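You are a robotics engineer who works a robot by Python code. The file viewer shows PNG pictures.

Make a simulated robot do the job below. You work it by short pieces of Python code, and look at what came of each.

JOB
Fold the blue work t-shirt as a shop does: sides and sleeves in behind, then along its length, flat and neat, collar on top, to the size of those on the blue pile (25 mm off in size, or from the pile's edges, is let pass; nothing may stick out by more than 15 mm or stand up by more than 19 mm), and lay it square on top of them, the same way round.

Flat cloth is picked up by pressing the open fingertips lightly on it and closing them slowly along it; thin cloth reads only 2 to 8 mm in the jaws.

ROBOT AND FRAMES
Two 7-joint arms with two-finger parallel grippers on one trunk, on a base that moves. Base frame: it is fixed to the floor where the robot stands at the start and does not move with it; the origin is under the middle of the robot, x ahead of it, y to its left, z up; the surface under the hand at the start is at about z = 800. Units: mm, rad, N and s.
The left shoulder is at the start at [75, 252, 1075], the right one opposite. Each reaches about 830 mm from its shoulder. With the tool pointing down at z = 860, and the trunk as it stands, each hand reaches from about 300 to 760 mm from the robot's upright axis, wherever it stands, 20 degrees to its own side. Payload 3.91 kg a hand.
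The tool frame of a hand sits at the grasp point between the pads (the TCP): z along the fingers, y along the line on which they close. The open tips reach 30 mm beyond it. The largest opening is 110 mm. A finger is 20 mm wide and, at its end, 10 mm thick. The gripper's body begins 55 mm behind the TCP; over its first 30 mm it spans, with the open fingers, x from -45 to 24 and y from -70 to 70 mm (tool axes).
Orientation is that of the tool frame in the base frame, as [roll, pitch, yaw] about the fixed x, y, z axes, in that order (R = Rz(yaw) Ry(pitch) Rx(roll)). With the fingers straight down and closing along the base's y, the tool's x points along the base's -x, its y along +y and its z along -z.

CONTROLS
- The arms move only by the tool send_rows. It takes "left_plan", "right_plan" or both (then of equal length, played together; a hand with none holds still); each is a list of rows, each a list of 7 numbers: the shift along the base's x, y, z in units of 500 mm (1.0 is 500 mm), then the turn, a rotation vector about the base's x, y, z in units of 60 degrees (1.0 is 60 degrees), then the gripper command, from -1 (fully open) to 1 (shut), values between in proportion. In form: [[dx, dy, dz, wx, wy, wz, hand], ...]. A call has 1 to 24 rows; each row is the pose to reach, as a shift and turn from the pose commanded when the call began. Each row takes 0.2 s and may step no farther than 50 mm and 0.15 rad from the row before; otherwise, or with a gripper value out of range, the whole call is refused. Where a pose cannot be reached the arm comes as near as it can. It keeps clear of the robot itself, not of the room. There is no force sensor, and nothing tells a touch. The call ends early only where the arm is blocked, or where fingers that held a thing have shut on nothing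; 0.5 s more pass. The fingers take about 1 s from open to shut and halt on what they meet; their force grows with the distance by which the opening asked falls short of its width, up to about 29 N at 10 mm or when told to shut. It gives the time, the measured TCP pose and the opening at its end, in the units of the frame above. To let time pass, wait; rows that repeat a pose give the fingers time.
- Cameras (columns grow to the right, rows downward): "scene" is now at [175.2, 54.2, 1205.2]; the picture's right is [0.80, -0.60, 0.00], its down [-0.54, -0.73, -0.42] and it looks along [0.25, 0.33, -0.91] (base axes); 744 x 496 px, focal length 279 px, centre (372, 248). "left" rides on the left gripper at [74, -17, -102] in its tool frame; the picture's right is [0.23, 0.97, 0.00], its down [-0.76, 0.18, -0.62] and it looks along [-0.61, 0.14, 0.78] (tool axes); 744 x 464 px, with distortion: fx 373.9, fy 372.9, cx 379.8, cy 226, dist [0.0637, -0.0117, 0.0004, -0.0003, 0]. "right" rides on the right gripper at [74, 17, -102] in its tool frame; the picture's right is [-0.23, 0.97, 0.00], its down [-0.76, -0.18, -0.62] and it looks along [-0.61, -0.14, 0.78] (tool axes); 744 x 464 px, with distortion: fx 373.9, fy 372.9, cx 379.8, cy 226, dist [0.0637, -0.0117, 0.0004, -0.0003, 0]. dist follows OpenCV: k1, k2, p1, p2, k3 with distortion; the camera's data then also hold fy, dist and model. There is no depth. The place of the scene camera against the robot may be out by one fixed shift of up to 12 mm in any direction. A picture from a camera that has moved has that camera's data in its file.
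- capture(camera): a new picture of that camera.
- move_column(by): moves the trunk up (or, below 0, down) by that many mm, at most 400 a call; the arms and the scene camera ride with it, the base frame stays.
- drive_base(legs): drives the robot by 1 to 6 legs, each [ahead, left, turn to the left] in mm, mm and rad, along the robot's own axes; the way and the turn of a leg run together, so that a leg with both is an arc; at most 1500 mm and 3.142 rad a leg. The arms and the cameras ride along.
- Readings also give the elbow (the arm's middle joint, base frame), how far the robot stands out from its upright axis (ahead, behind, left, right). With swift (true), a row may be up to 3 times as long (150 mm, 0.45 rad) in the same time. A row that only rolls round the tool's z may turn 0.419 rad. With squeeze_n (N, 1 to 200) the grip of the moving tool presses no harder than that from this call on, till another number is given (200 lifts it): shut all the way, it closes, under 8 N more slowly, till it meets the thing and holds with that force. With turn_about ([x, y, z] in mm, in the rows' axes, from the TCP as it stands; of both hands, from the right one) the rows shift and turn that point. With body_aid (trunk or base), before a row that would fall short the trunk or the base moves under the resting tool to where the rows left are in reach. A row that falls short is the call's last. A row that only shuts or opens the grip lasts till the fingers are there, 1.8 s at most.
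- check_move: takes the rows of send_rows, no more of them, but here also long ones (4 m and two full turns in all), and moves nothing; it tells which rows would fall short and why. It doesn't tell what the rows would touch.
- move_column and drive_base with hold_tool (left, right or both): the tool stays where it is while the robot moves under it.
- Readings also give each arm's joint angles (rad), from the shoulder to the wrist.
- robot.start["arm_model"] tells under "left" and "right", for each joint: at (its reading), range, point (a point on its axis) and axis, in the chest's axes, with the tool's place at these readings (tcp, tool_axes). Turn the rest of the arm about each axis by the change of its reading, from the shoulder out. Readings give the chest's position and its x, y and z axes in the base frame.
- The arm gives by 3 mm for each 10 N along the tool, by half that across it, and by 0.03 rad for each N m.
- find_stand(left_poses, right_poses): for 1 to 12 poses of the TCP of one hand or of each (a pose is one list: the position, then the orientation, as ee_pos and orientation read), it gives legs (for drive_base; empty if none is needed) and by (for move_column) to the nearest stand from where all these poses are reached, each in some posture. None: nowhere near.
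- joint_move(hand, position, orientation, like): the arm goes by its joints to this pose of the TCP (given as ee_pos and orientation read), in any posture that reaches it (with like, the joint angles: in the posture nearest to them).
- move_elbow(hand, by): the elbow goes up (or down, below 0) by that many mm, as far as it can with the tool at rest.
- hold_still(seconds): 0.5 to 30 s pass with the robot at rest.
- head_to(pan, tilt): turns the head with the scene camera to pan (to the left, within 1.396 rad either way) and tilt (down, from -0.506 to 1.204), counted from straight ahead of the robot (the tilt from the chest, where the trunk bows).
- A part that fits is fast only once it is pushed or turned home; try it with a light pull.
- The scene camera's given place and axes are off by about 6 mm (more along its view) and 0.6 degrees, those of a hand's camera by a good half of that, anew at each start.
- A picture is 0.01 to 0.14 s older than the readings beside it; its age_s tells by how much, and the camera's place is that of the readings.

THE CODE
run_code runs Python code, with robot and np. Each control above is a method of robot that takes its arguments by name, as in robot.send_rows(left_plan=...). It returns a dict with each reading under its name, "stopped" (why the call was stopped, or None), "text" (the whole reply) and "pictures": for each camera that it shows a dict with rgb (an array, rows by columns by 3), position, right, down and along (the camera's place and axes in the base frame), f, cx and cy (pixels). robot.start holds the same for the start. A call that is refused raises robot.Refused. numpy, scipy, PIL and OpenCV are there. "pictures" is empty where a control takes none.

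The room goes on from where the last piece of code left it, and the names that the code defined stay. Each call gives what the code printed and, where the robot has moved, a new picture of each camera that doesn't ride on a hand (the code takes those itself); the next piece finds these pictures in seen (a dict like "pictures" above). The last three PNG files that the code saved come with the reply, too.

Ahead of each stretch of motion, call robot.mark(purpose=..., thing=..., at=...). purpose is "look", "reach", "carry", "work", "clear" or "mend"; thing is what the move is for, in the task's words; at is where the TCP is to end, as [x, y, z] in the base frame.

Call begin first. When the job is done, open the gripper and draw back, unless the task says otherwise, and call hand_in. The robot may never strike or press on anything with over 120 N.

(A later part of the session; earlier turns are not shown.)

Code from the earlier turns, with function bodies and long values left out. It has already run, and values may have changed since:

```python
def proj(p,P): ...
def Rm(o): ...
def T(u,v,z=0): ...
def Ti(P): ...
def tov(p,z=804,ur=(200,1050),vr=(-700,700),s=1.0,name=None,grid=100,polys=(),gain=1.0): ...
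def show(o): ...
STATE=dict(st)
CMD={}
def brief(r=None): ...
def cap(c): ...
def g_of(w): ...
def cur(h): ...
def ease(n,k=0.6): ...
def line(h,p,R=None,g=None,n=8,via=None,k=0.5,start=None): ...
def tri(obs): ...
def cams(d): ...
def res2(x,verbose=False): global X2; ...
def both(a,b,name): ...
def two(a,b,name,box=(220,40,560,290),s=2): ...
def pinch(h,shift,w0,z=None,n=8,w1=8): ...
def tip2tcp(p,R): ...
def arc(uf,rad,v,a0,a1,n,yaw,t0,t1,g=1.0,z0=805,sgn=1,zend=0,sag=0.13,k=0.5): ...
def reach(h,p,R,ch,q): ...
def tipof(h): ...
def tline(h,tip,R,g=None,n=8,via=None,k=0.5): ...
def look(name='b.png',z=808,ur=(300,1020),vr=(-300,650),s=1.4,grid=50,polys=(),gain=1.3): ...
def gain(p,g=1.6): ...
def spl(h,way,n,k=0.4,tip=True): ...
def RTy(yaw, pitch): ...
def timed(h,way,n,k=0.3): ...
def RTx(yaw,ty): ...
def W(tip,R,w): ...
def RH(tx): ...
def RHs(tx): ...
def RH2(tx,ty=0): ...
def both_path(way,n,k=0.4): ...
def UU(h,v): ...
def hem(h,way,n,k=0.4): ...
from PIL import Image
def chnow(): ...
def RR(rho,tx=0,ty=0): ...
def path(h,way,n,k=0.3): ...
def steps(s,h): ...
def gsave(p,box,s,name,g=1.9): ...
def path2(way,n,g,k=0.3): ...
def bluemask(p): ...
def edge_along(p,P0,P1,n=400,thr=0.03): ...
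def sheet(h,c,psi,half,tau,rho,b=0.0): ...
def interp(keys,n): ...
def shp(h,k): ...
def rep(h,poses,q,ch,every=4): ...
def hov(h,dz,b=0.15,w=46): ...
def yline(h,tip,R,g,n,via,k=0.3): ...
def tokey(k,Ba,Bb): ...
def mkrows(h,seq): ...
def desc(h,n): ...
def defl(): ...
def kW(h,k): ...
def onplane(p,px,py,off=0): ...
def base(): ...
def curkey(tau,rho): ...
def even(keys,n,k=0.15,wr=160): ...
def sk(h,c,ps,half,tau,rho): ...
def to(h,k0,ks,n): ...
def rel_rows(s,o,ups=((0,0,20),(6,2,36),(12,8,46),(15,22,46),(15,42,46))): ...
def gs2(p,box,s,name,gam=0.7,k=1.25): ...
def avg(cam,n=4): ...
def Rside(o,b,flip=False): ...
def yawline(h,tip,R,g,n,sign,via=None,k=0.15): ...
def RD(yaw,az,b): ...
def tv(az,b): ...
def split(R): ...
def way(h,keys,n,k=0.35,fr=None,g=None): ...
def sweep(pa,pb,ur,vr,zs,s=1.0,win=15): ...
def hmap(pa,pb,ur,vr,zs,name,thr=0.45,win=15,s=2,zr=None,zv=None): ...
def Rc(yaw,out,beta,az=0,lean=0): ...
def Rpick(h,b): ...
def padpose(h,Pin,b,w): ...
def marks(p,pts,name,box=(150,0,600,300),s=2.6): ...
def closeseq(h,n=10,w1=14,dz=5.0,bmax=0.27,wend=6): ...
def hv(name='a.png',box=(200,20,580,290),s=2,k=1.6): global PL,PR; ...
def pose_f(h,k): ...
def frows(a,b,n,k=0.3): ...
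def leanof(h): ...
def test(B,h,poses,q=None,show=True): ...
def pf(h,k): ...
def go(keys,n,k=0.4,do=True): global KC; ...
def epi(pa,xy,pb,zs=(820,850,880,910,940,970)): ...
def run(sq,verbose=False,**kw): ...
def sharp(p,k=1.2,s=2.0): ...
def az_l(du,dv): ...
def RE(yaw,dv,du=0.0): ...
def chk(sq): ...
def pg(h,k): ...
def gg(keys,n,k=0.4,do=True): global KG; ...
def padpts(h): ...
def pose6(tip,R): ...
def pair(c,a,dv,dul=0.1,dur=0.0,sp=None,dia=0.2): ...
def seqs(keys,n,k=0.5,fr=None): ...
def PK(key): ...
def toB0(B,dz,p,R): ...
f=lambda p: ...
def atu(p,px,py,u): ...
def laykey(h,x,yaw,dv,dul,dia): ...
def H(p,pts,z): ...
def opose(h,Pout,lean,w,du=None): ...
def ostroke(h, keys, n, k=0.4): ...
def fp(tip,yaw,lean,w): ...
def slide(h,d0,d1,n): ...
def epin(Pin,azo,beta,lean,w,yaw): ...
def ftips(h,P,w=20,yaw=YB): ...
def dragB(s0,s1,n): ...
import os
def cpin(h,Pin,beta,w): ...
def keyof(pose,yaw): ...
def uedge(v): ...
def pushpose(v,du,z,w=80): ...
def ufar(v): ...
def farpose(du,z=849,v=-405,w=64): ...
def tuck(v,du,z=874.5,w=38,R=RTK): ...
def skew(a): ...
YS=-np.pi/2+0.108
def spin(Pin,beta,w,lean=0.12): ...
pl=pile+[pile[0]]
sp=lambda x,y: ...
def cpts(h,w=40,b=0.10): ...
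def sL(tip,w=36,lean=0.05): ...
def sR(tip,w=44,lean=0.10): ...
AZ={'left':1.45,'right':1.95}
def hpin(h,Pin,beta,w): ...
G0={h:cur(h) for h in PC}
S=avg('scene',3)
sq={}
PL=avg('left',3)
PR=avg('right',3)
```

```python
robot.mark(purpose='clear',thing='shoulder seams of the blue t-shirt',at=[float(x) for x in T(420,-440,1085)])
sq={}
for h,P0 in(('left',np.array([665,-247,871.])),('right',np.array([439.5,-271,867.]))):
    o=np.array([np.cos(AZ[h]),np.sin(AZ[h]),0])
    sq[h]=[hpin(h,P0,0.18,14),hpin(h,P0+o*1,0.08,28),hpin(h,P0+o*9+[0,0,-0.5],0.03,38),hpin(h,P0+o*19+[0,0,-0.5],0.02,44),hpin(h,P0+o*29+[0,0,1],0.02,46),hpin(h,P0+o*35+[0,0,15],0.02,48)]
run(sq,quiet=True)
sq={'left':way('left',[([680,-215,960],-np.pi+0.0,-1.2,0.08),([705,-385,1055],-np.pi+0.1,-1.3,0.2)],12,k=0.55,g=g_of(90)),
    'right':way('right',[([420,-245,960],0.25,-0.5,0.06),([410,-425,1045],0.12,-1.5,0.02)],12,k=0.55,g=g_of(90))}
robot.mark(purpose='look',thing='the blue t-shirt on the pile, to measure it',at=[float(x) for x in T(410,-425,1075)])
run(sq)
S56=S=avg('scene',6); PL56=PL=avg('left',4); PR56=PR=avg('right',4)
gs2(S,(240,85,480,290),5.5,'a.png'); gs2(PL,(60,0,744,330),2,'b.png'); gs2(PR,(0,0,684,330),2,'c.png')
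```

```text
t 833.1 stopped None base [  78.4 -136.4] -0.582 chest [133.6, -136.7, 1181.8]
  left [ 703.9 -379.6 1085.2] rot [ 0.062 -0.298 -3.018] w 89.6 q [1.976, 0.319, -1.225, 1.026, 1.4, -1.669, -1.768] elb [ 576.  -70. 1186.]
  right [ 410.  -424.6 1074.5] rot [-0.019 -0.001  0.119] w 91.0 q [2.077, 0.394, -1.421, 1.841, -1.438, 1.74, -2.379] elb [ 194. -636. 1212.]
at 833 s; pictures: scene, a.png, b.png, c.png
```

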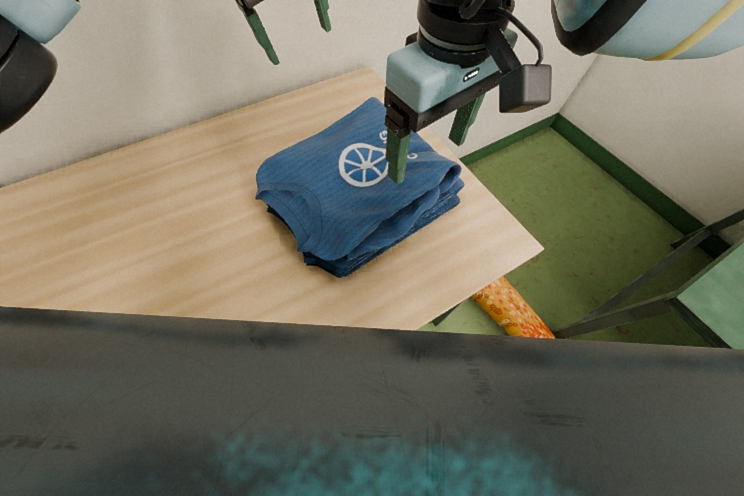

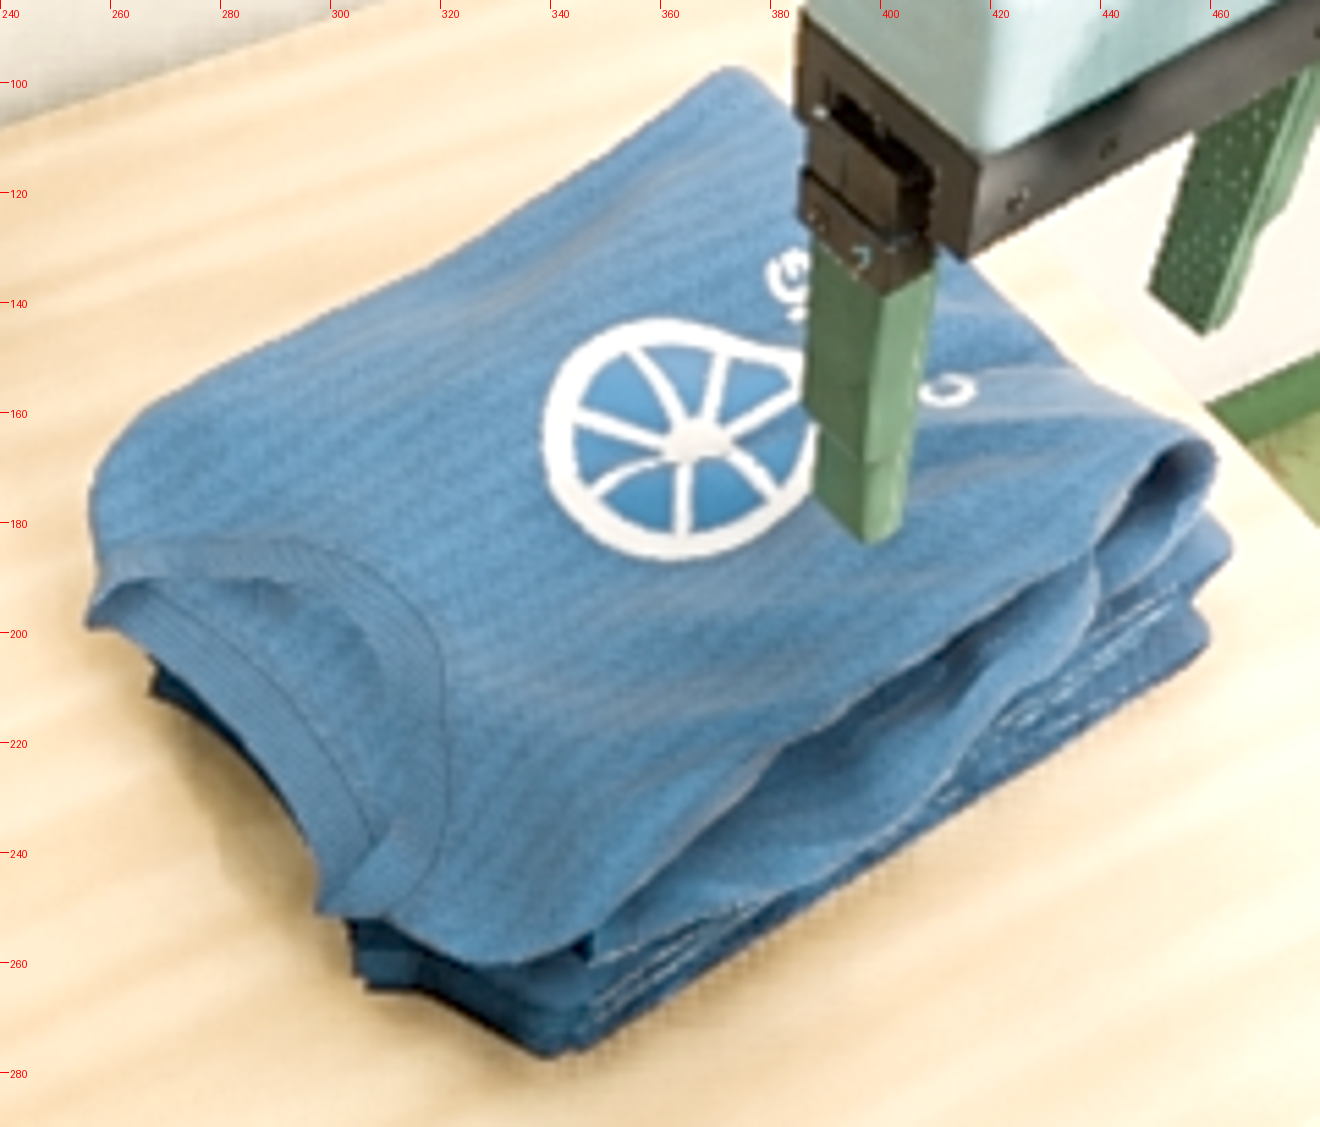

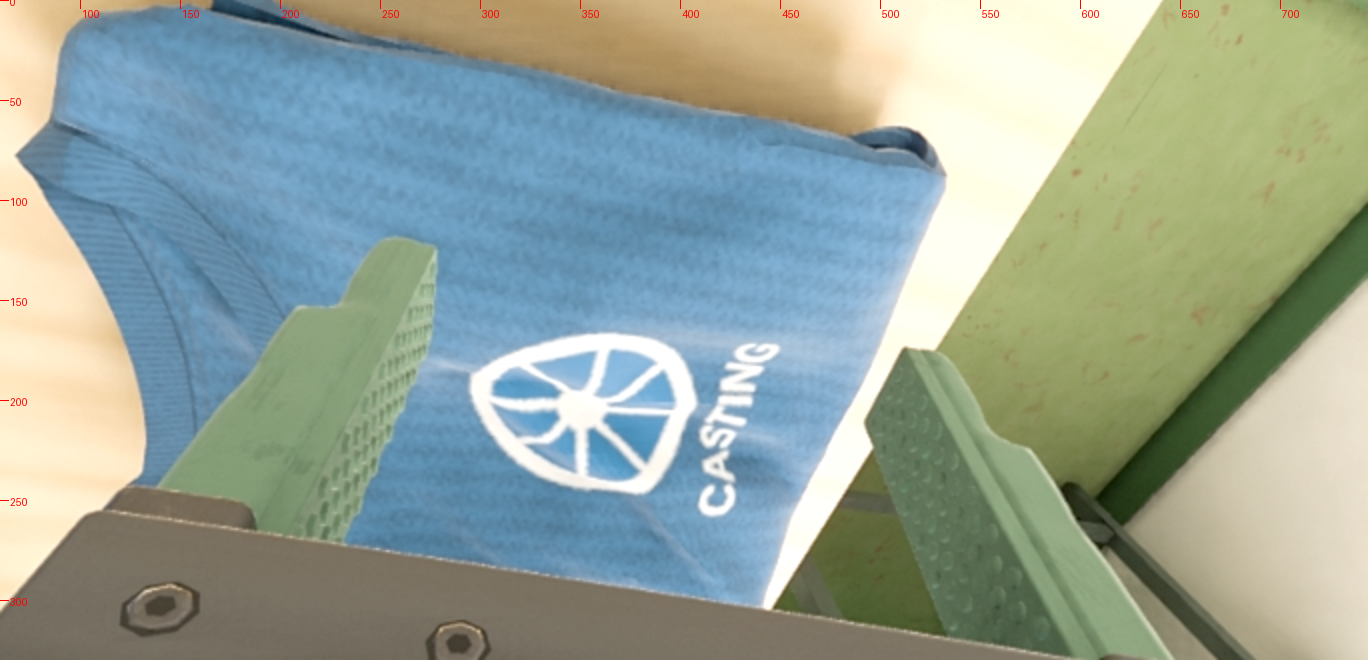

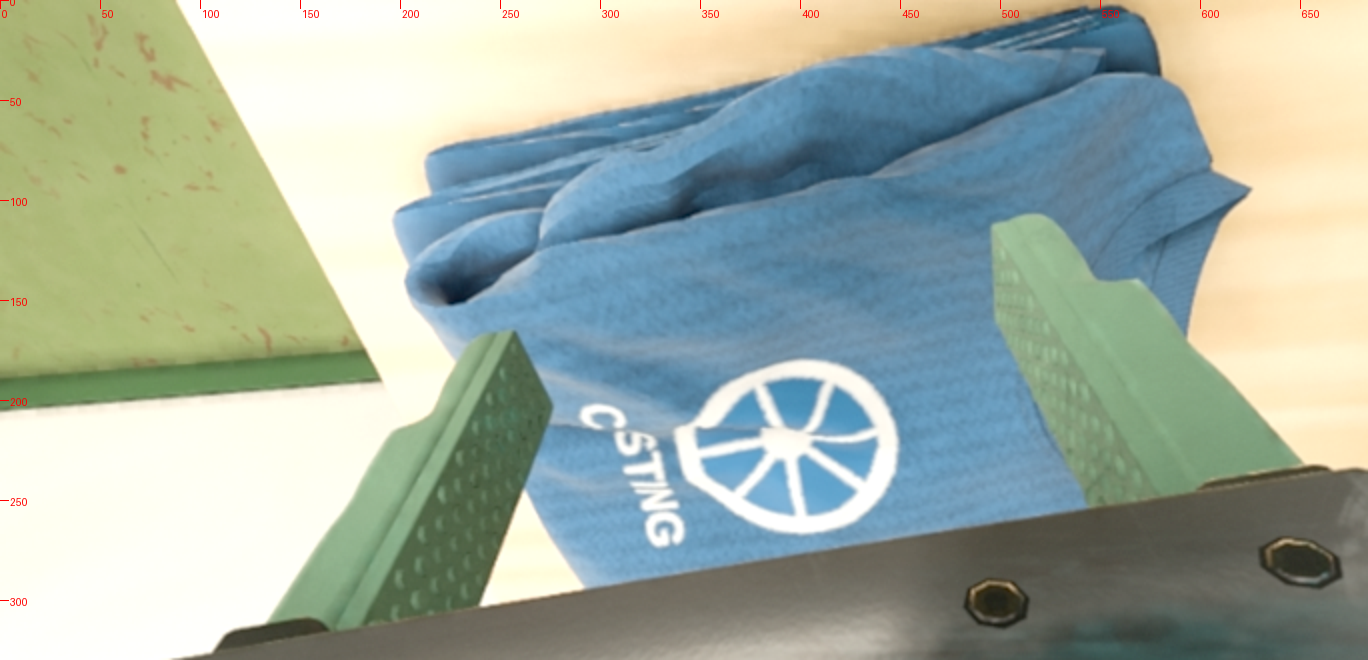

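```python
tov(PL,z=875,ur=(370,760),vr=(-640,-170),s=2.0,name='a.png',grid=50,polys=[pl],gain=1.15)
tov(PR,z=875,ur=(370,760),vr=(-640,-170),s=2.0,name='b.png',grid=50,polys=[pl],gain=1.15)
Image.fromarray(np.hstack([np.array(Image.open('a.png')),np.array(Image.open('b.png'))])).save('c.png'); os.remove('b.png')
tov(S,z=872,ur=(370,760),vr=(-640,-170),s=2.0,name='a.png',grid=50,polys=[pl],gain=1.5)
gs2(PR,(170,20,470,200),4.4,'b.png')
print(Ti(PL['position']),Ti(PR['position']))
pl_=lambda x,y:(60+x/2,y/2); pr_=lambda x,y:(x/2,y/2)
print('logo',tri([(PL,*pl_(582,408)),(PR,*pr_(787,441)),(S,*sp(697,440))]))
print('C',tri([(PL,*pl_(717,500)),(PR,*pr_(600,416)),(S,*sp(948,390))]))
print('G',tri([(PL,*pl_(757,353)),(PR,*pr_(666,533)),(S,*sp(792,272))]))
print('far tip',tri([(PL,*pl_(16,155)),(S,*sp(87,627))]))
print('near tip',tri([(PR,*pr_(1252,188)),(S,*sp(317,910))]))
print('far fold corner',tri([(PL,*pl_(944,176)),(S,*sp(735,68))]))
print('loop top',tri([(PR,*pr_(455,304)),(S,*sp(1175,440))]),'loop end',tri([(PR,*pr_(407,275)),(S,*sp(1217,460))]))
print('loop neck',tri([(PR,*pr_(540,245)),(S,*sp(1092,550))]))
print('pile top corner',tri([(PR,*pr_(394,214)),(S,*sp(1232,548))]))
print('hem corner',tri([(PR,*pr_(1104,49)),(S,*sp(592,962))]))
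```

```text
[ 764.191 -334.597 1180.315] [ 337.824 -412.147 1174.188]
logo (array([ 570.8, -430.3,  880.9]), [array([-3.6, -1.1]), array([-1.3,  1.8]), array([1.2, 0. ])])
C (array([ 536.2, -514.7,  895. ]), [array([-3.5, -1.5]), array([-1.3,  1.8]), array([ 1.2, -0.4])])
G (array([ 622.7, -501.6,  887.3]), [array([-4.2, -1.6]), array([-1.6,  1.4]), array([ 0.9, -0.4])])
far tip (array([ 621.8, -208.6,  856.9]), [array([-2.8, -0.9]), array([ 0.8, -0. ])])
near tip (array([ 471.7, -233.2,  865.5]), [array([0.3, 1.5]), array([0.5, 0.6])])
far fold corner (array([ 722.5, -535.4,  901.6]), [array([-4.6, -2.1]), array([ 1.3, -1.4])])
loop top (array([ 455.6, -540.1,  929.5]), [array([0.1, 0.1]), array([0.1, 0.1])]) loop end (array([ 451.9, -562.5,  911.2]), [array([1.3, 1.2]), array([0.6, 0.3])])
loop neck (array([ 453.2, -516.9,  890.7]), [array([0.9, 1.1]), array([0.5, 0.3])])
pile top corner (array([ 448.4, -588.7,  854.2]), [array([1.3, 1.1]), array([0.6, 0.2])])
hem corner (array([ 412.9, -300.2,  865.7]), [array([0.3, 1. ]), array([0.3, 0.3])])
at 833 s; pictures: c.png, a.png, b.png
```

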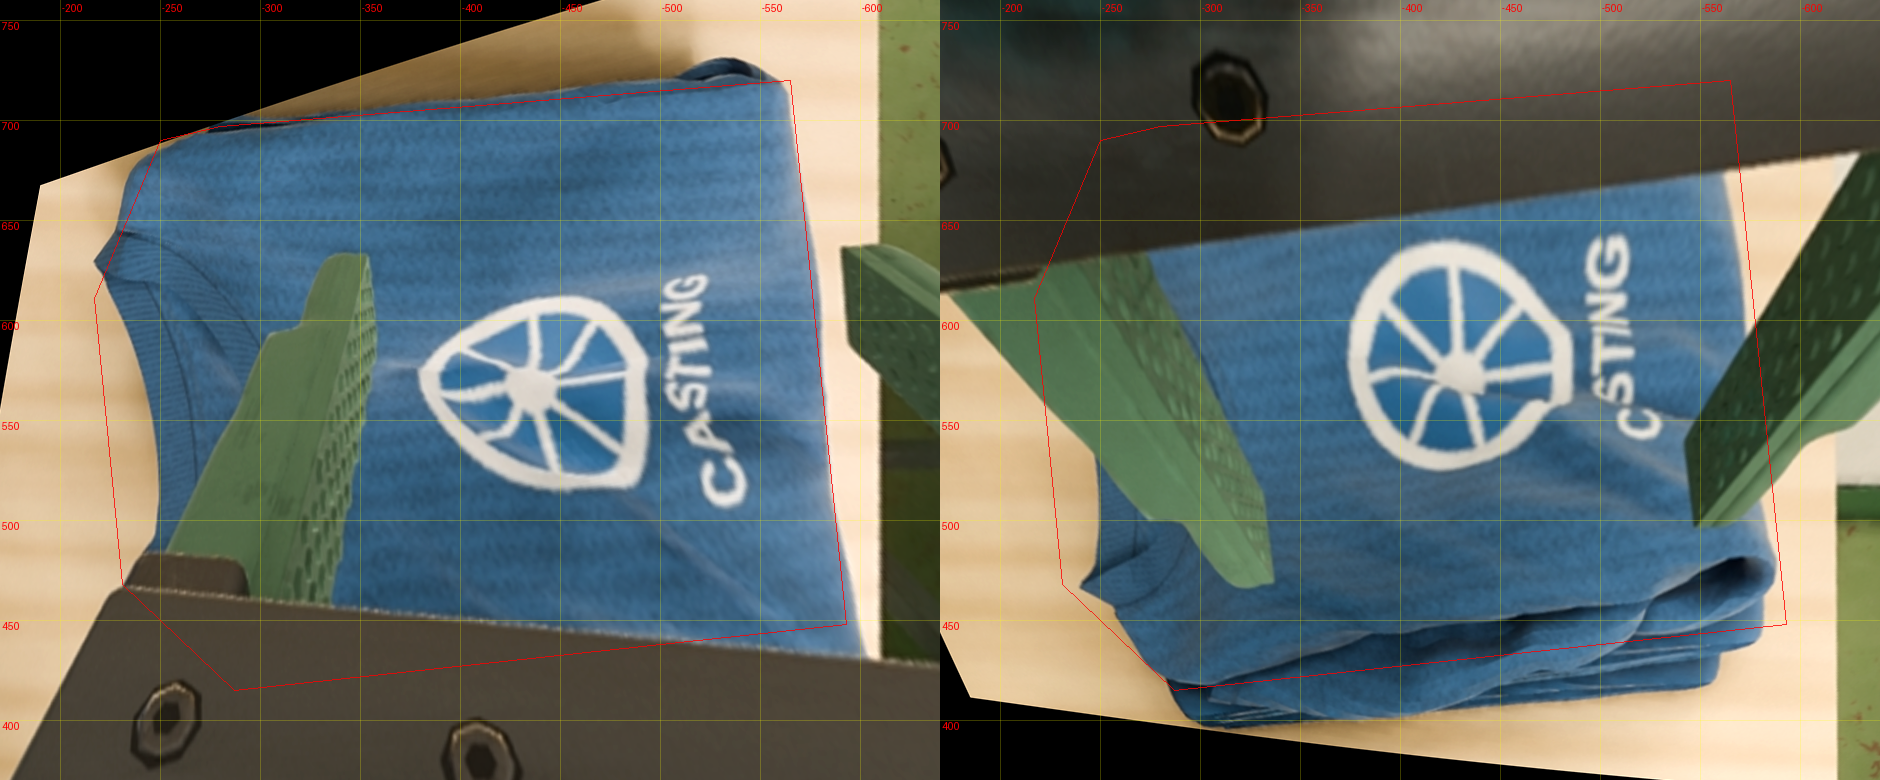

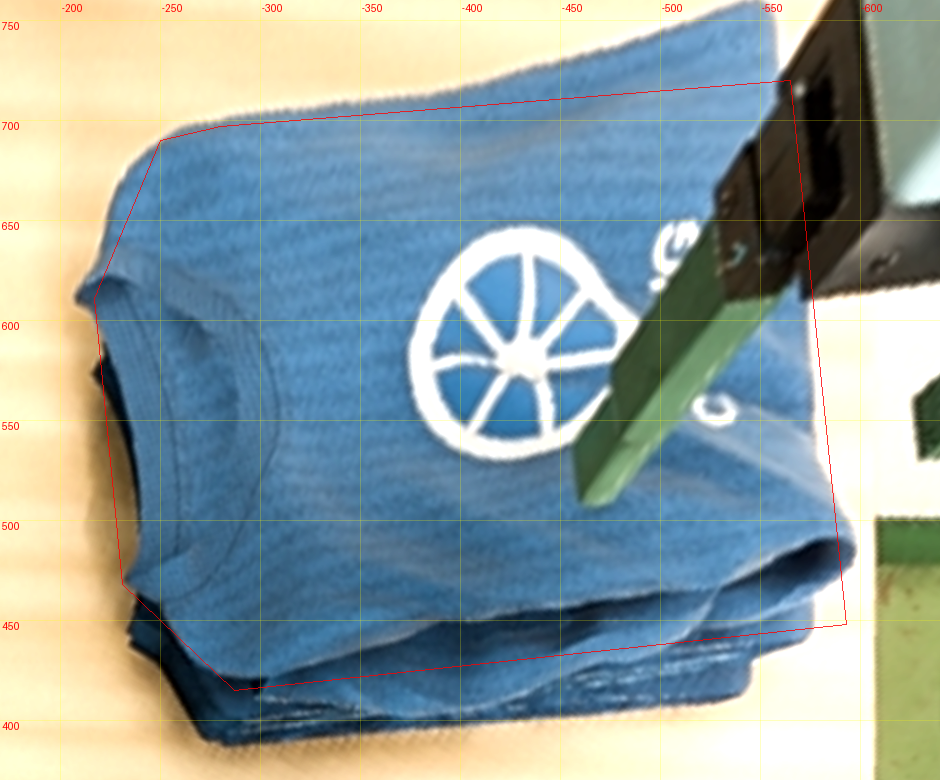

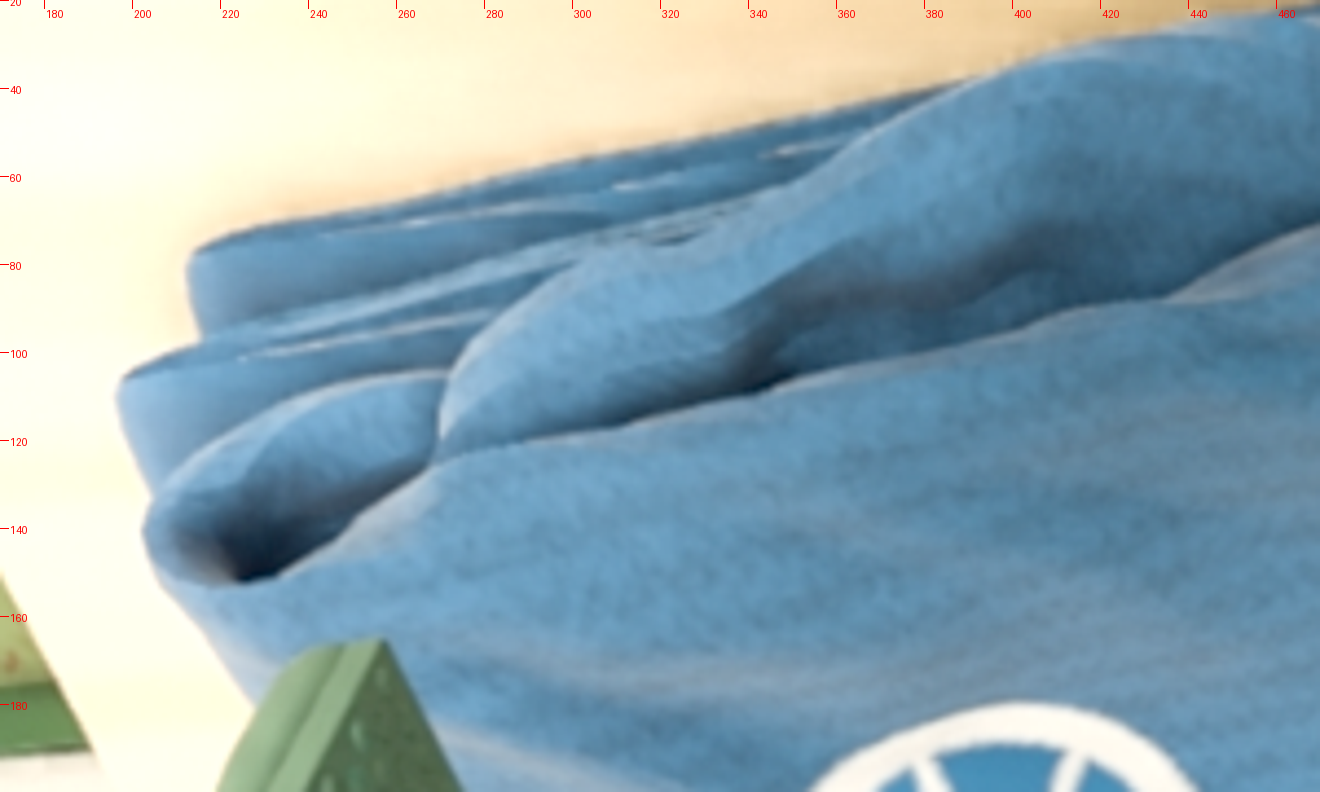

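```python
for h in('left','right'): CMD[h]=[np.array(STATE[h+'_ee_pos']),Rm(STATE[h+'_orientation']),CMD[h][2]]
AE=-np.pi/2+0.10
def ep(Pin,w,dz=4.5,beta=None,lean=0.05): return epin(Pin,AE,beta if beta is not None else min(0.24,np.arcsin(dz/w)),lean,w,0.10)
sq={'left':way('left',[([690,-430,1000],YS-0.6,YS,0.38),keyof(fp([674,-485,935],YS,0.5,58),YS)],16,k=0.5,g=g_of(58),fr=[0.58,1]),
    'right':line('right',*ep([466,-498,950],96),n=16,k=0.5)}
ex={'left':sq['left']+[fp([676,-495,878],YS,0.5,58),fp([681,-538,874],YS,0.55,58)],'right':sq['right']+[ep([467,-505,876],95),ep([470,-548,872],52)]}
t=chk(ex); print(t,{h:steps(sq[h],h) for h in sq})
print(chk({'right':ex['right']+[ep([470,-548,872],10),ep([462,-570,880],10)]}))
if 'every' in t:
    robot.mark(purpose='reach',thing='fold end of the blue t-shirt',at=[float(x) for x in T(*ep([467,-505,876],95)[0])])
    run(sq)
    PL57=PL=avg('left',3); PR57=PR=avg('right',3)
    gs2(PL,(100,0,744,330),2.1,'a.png'); gs2(PR,(0,0,644,330),2.1,'b.png')
```

```text
every row is in reach {'left': array([14.054,  0.13 ]), 'right': array([13.38 ,  0.007])}
right hand would fall short: row 20 (row 20: joint 7 at its end (1 is at the shoulder); short by 20.0 mm and 0.0 rad; another posture of the arm reaches the last pose; with body_aid the robot looks for a place from which the rows are in reach)
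t 836.9 stopped None base [  78.4 -136.4] -0.582 chest [133.7, -136.6, 1181.4]
  left [ 672.2 -470.3  960.7] rot [-0.363 -0.411 -1.435] w 59.5 q [1.682, 0.23, -1.145, 1.054, 1.22, -1.232, -0.164] elb [ 557.  -92. 1092.]
  right [ 469.9 -547.3  978.1] rot [ 0.053 -0.044  0.101] w 94.1 q [1.897, 0.494, -1.48, 1.501, -1.606, 1.56, -2.82] elb [ 170. -657. 1154.]
at 837 s; pictures: scene, a.png, b.png
```

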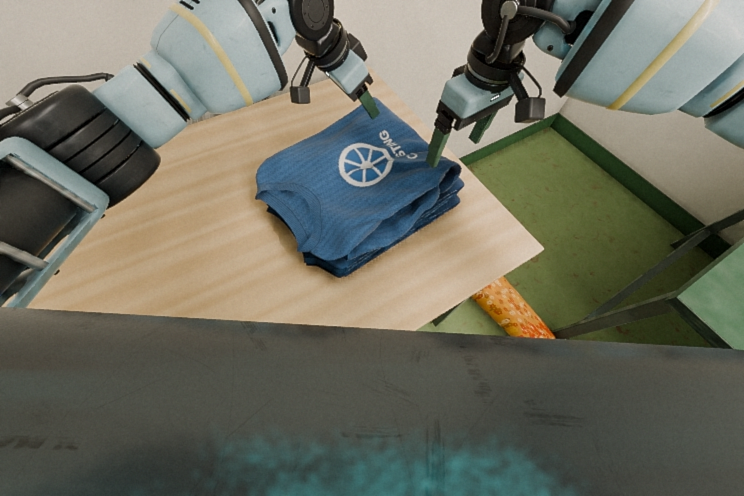

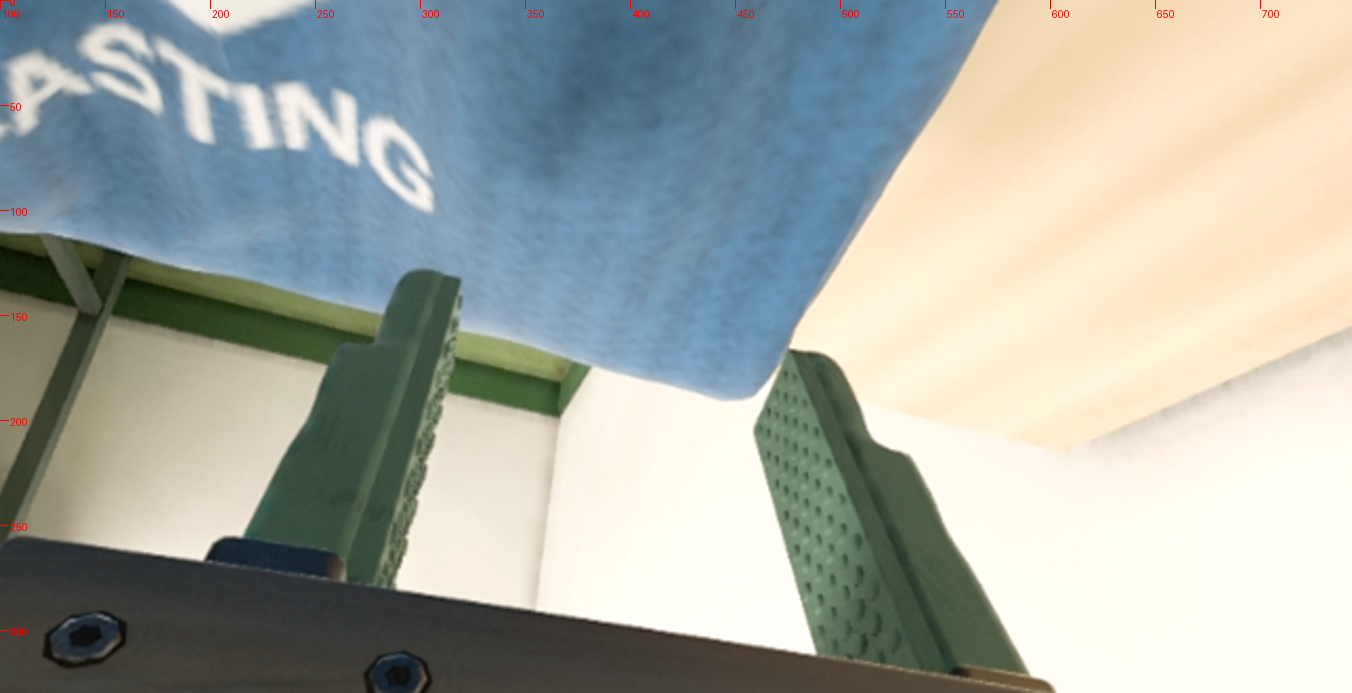

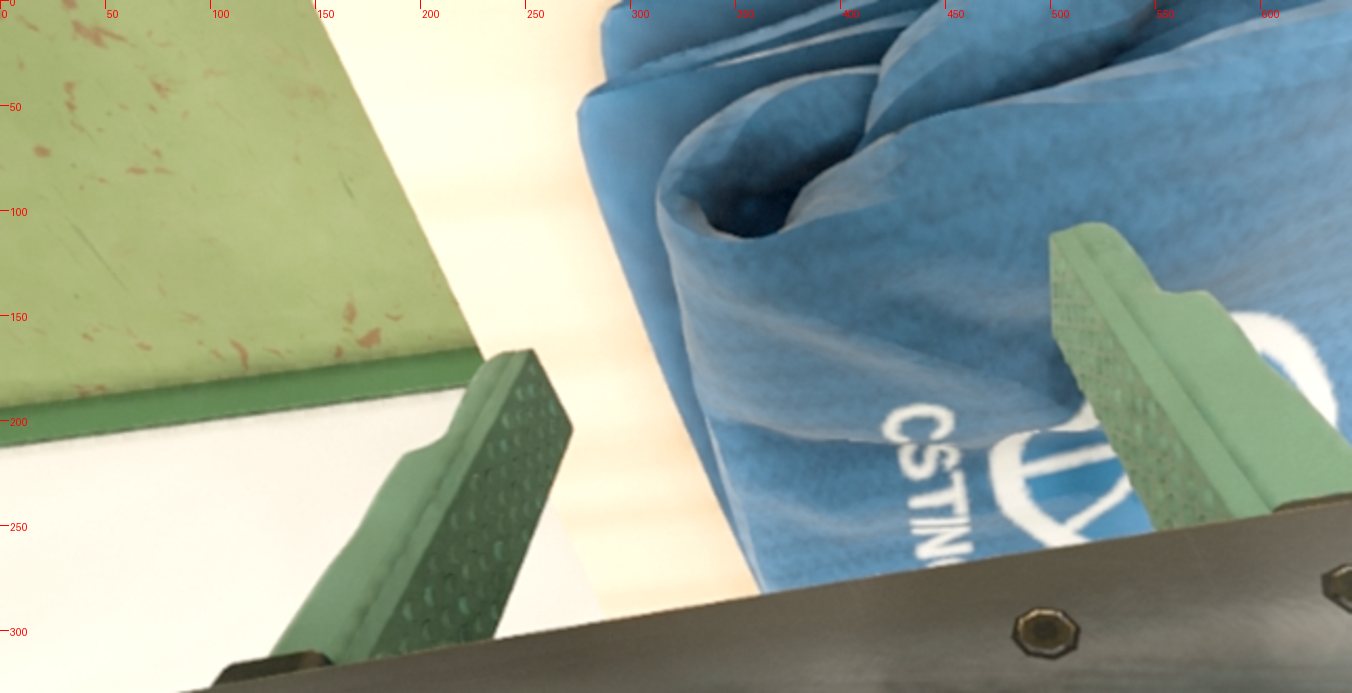

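```python
AE=-np.pi/2-0.18
def ep(Pin,w,dz=4.5,beta=None,lean=0.05): return epin(Pin,AE,beta if beta is not None else min(0.24,np.arcsin(dz/w)),lean,w,-0.18)
a=line('right',*ep([473,-499,879],96),n=7,k=0.5)
b=line('left',*fp([676,-492,880],YS,0.5,58),n=7,k=0.5)
for s in ease(6,0.5):
    a.append(ep(np.array([473,-499,878])+s*np.array([-4,-45,-3.5]),96-s*42))
    b.append(fp(np.array([676,-492,879])+s*np.array([3,-40,-3]),YS,0.5+0.05*s,58))
print(chk({'right':a+[ep([469,-548,872],10),ep([460,-570,880],10)]}))
robot.mark(purpose='work',thing='fold end of the blue t-shirt, pressed flat and outward',at=[float(x) for x in T(*a[-1][0])])
run({'left':b,'right':a},quiet=True); defl()
PL=avg('left',3); PR=avg('right',3)
gs2(PL,(100,0,744,330),2.1,'a.png'); gs2(PR,(100,0,744,330),2.1,'b.png')
tov(PR,z=872,ur=(370,640),vr=(-640,-330),s=2.5,name='c.png',grid=50,polys=[pl],gain=1.2)
```

```text
every row is in reach
left defl [-0.3  1.7  0.8] pads [array([ 650.5, -533.1,  876.6]), array([ 706.9, -527.2,  876.9])]
right defl [-0.5  0.6  0.1] pads [array([ 459. , -596.4,  870.2]), array([ 468.5, -543.5,  874.4])]
at 841 s; pictures: scene, a.png, b.png, c.png
```

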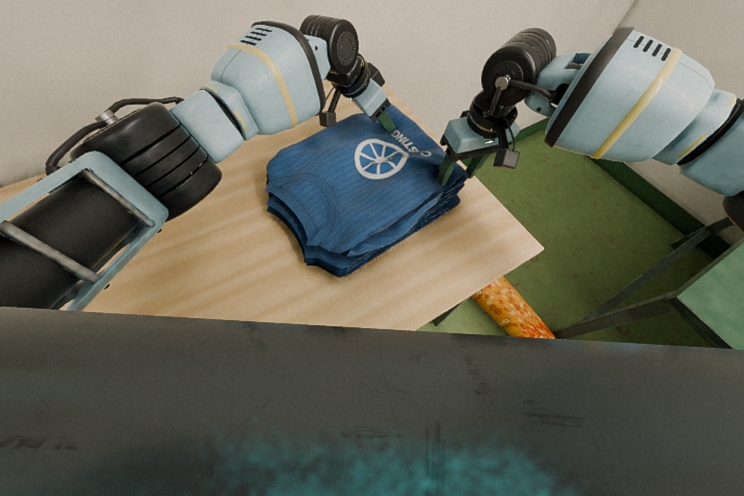

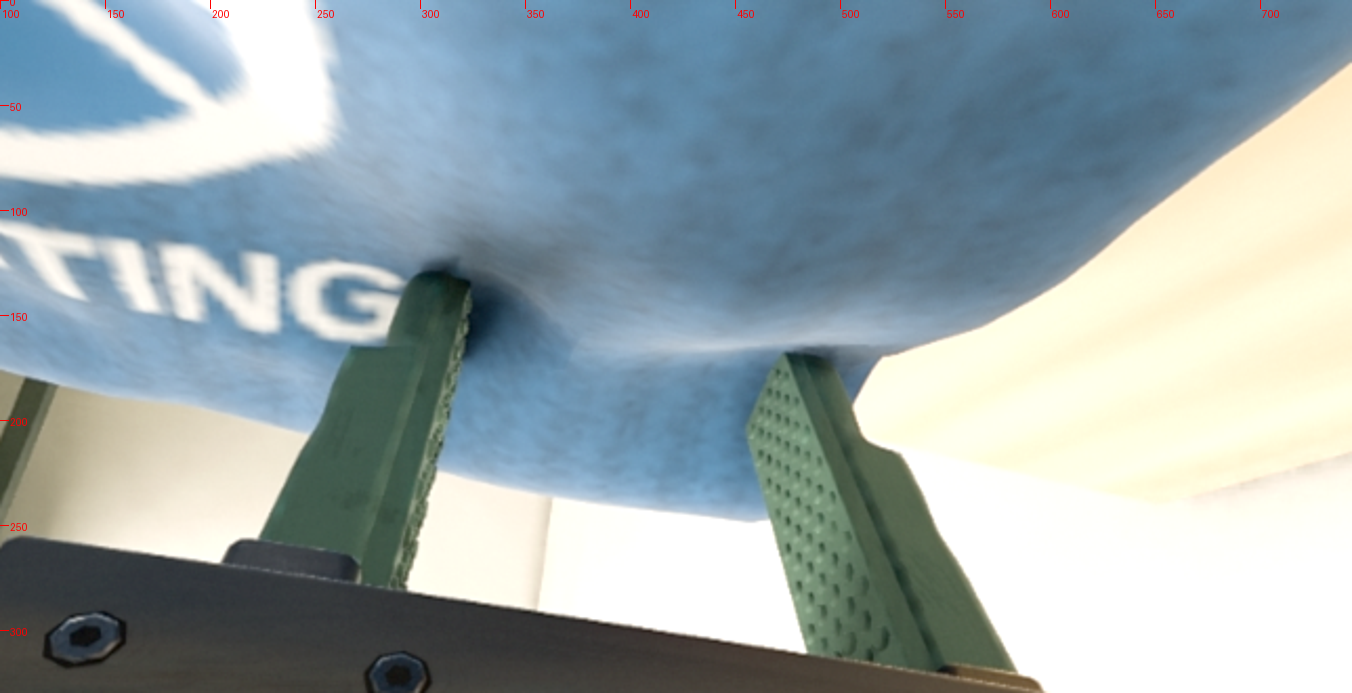

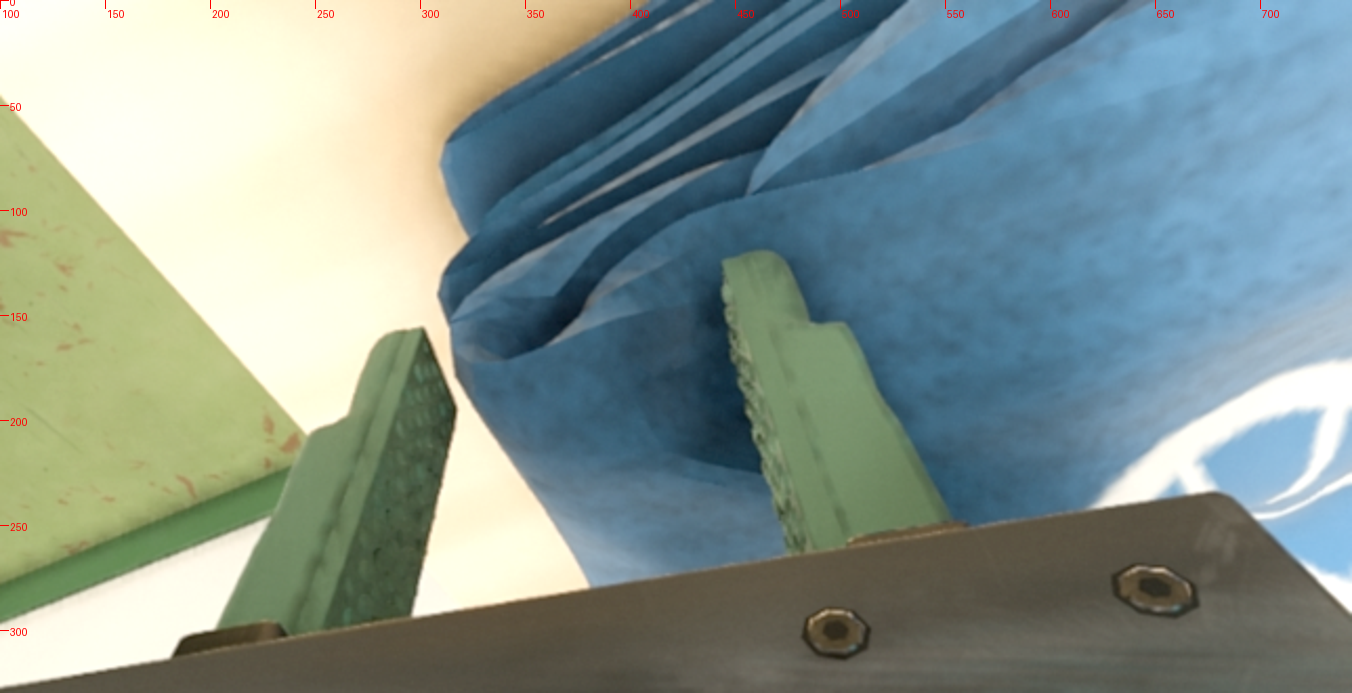

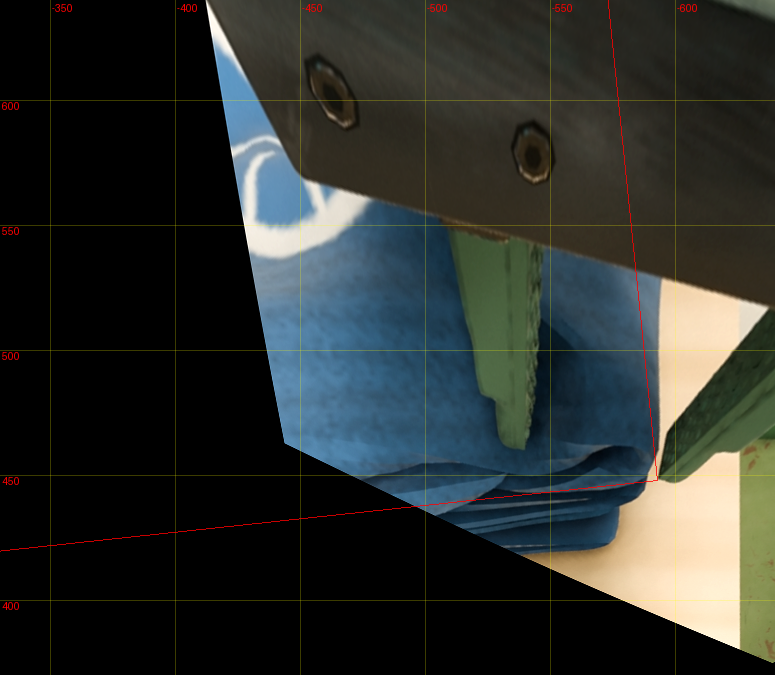

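```python
S58=S=avg('scene',6)
gs2(S,(240,85,480,290),5.5,'a.png'); tov(S,z=868,ur=(370,760),vr=(-640,-170),s=2.2,name='b.png',grid=50,polys=[pl],gain=1.5)
```

```text
at 845 s; pictures: a.png, b.png
```

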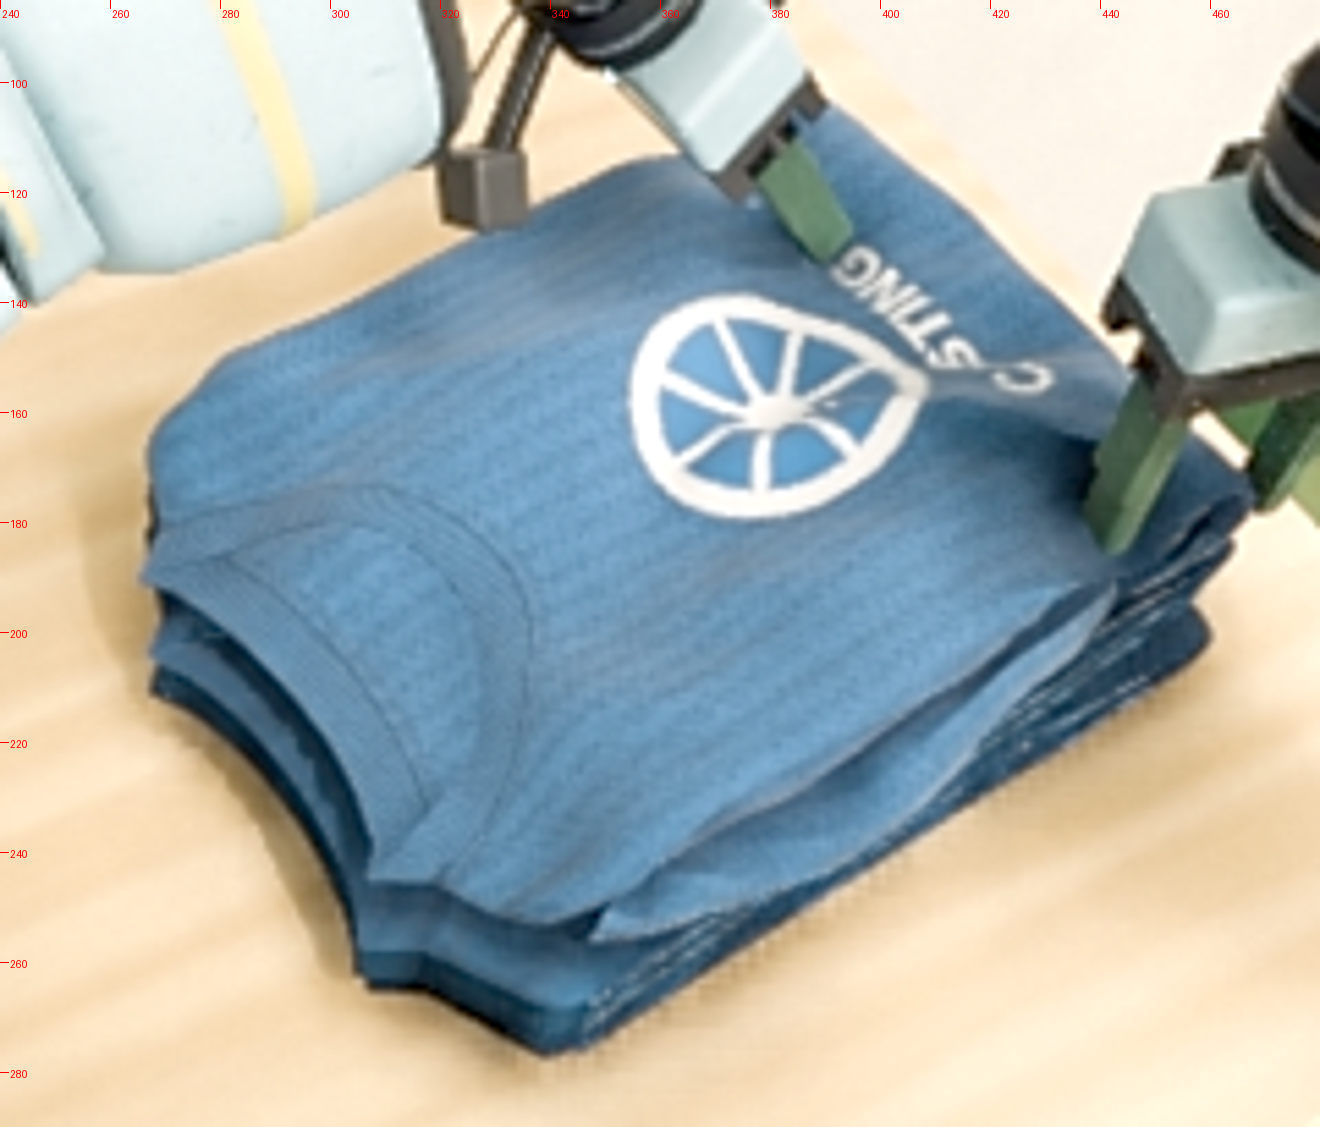

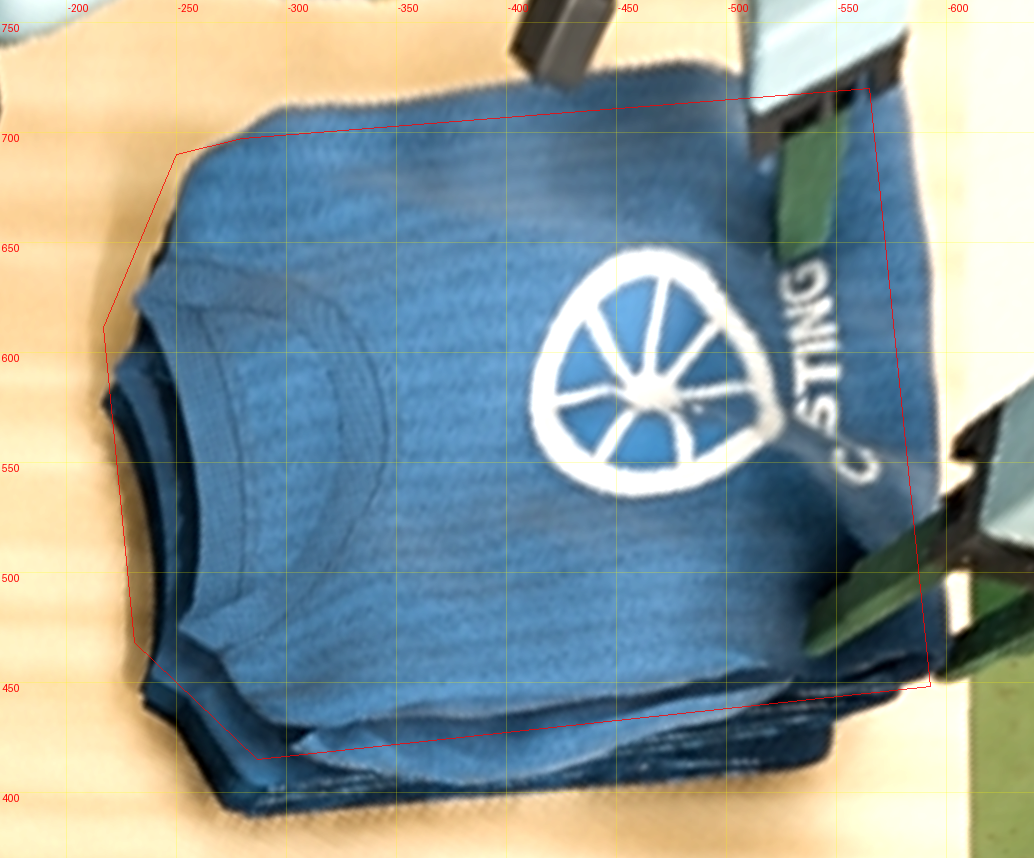

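```python
for az in (0.11,0.3,0.5):
    for ln in (0.8,0.95,1.1):
        k=keyof(fp([395,-400,900],az,ln,56),az)
        s=way('right',[([466,-560,925],-0.1,0.0,0.08),([410,-470,950],az/2,az,ln/2),k],17,k=0.4,g=g_of(56),fr=[0.2,0.6,1])
        t=chk({'right':s+[fp([430,-395,876],az,ln,56),fp([505,-387,876],az,ln,56)]})
        o,bad=test(base(),'right',[(p,Rr) for p,Rr,g in s],show=False)
        print(az,ln,t[:130],o[-1][0].round(2))
```

```text
0.11 0.8 every row is in reach [ 1.96  0.7  -1.47  2.48 -2.34  1.3  -2.  ]
0.11 0.95 right hand would fall short: row 17, 18, 19 (row 17: joint 5 at its end (1 is at the shoulder); short by 9.0 mm and 0.035 rad; ano [ 1.76  0.73 -1.39  2.48 -2.56  1.24 -2.07]
0.11 1.1 right hand would fall short: row 16, 17, 18, 19 (row 16: joint 5, 7 at its end (1 is at the shoulder); short by 4.0 mm and 0.017 r [ 1.49  0.76 -1.27  2.48 -2.83  1.12 -2.15]
0.3 0.8 every row is in reach [ 1.96  0.81 -1.48  2.48 -2.24  1.1  -2.24]
0.3 0.95 every row is in reach [ 1.79  0.86 -1.4   2.48 -2.42  0.98 -2.28]
0.3 1.1 every row is in reach [ 1.64  0.92 -1.39  2.48 -2.66  0.81 -2.25]
0.5 0.8 every row is in reach [ 2.02  0.89 -1.53  2.46 -2.08  0.9  -2.51]
0.5 0.95 every row is in reach [ 1.9   0.97 -1.51  2.48 -2.25  0.76 -2.5 ]
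0.5 1.1 every row is in reach [ 1.71  1.02 -1.43  2.48 -2.42  0.61 -2.5 ]
at 848 s; pictures: scene
```

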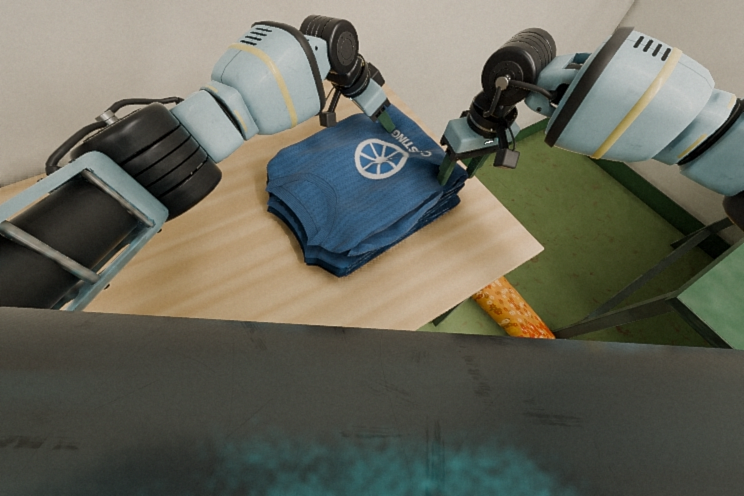

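```python
AZW,LW=0.28,1.05
def wedge(u,v,z,w=56,ln=LW): return fp([u,v,z],AZW,ln,w)
k=keyof(wedge(380,-412,892),AZW)
r1=way('right',[([465,-569,925],-0.16,0.0,0.08),([410,-500,950],0.1,AZW,0.5),k],20,k=0.4,g=g_of(56),fr=[0.16,0.55,1])
r1=r1+[r1[-1]]*2
t0=tipof('left')
l1=way('left',[(t0+[0,2,45],YS,YS,0.5),([620,-450,965],YS,YS,0.3),([520,-395,965],YS,YS,0.16),keyof(spin([466,-388,928],-0.1,34),YS)],22,k=0.4,g=g_of(34),fr=[0.15,0.45,0.75,1])
sq={'left':l1,'right':r1}; print({h:steps(sq[h],h) for h in sq})
print(chk({'left':l1+[spin([466,-388,875],-0.1,34),spin([478,-388,928],-0.45,7)]}))
print(chk({'right':r1+[wedge(425,-400,875),wedge(505,-385,875)]}))
robot.mark(purpose='reach',thing="near edge of the blue t-shirt's front, to lift it off the bulging side",at=[float(x) for x in T(*spin([466,-388,875],-0.1,34)[0])])
if run(sq):
    PL59=PL=avg('left',3); PR59=PR=avg('right',3); S59=S=avg('scene',4)
    gs2(PL,(60,0,640,330),2.3,'a.png'); gs2(PR,(0,0,744,330),1.9,'b.png'); gs2(S,(240,85,480,290),5,'c.png')
```

```text
{'left': array([23.28,  0.04]), 'right': array([19.046,  0.097])}
every row is in reach
every row is in reach
t 853.2 stopped None base [  78.4 -136.4] -0.582 chest [133.3, -136.6, 1182.3]
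  left [ 451.2 -385.5  959.1] rot [-0.164 -0.028 -1.458] w 33.6 q [1.637, 0.278, -1.264, 1.763, 1.309, -1.681, 0.524] elb [ 558.  -75. 1076.]
  right [ 355.5 -419.5  907.1] rot [ 0.145 -1.042  0.257] w 56.7 q [0.885, 0.904, -1.096, 2.407, -2.848, 0.775, -2.517] elb [ -51. -648.  981.]
at 853 s; pictures: scene, a.png, b.png, c.png
```

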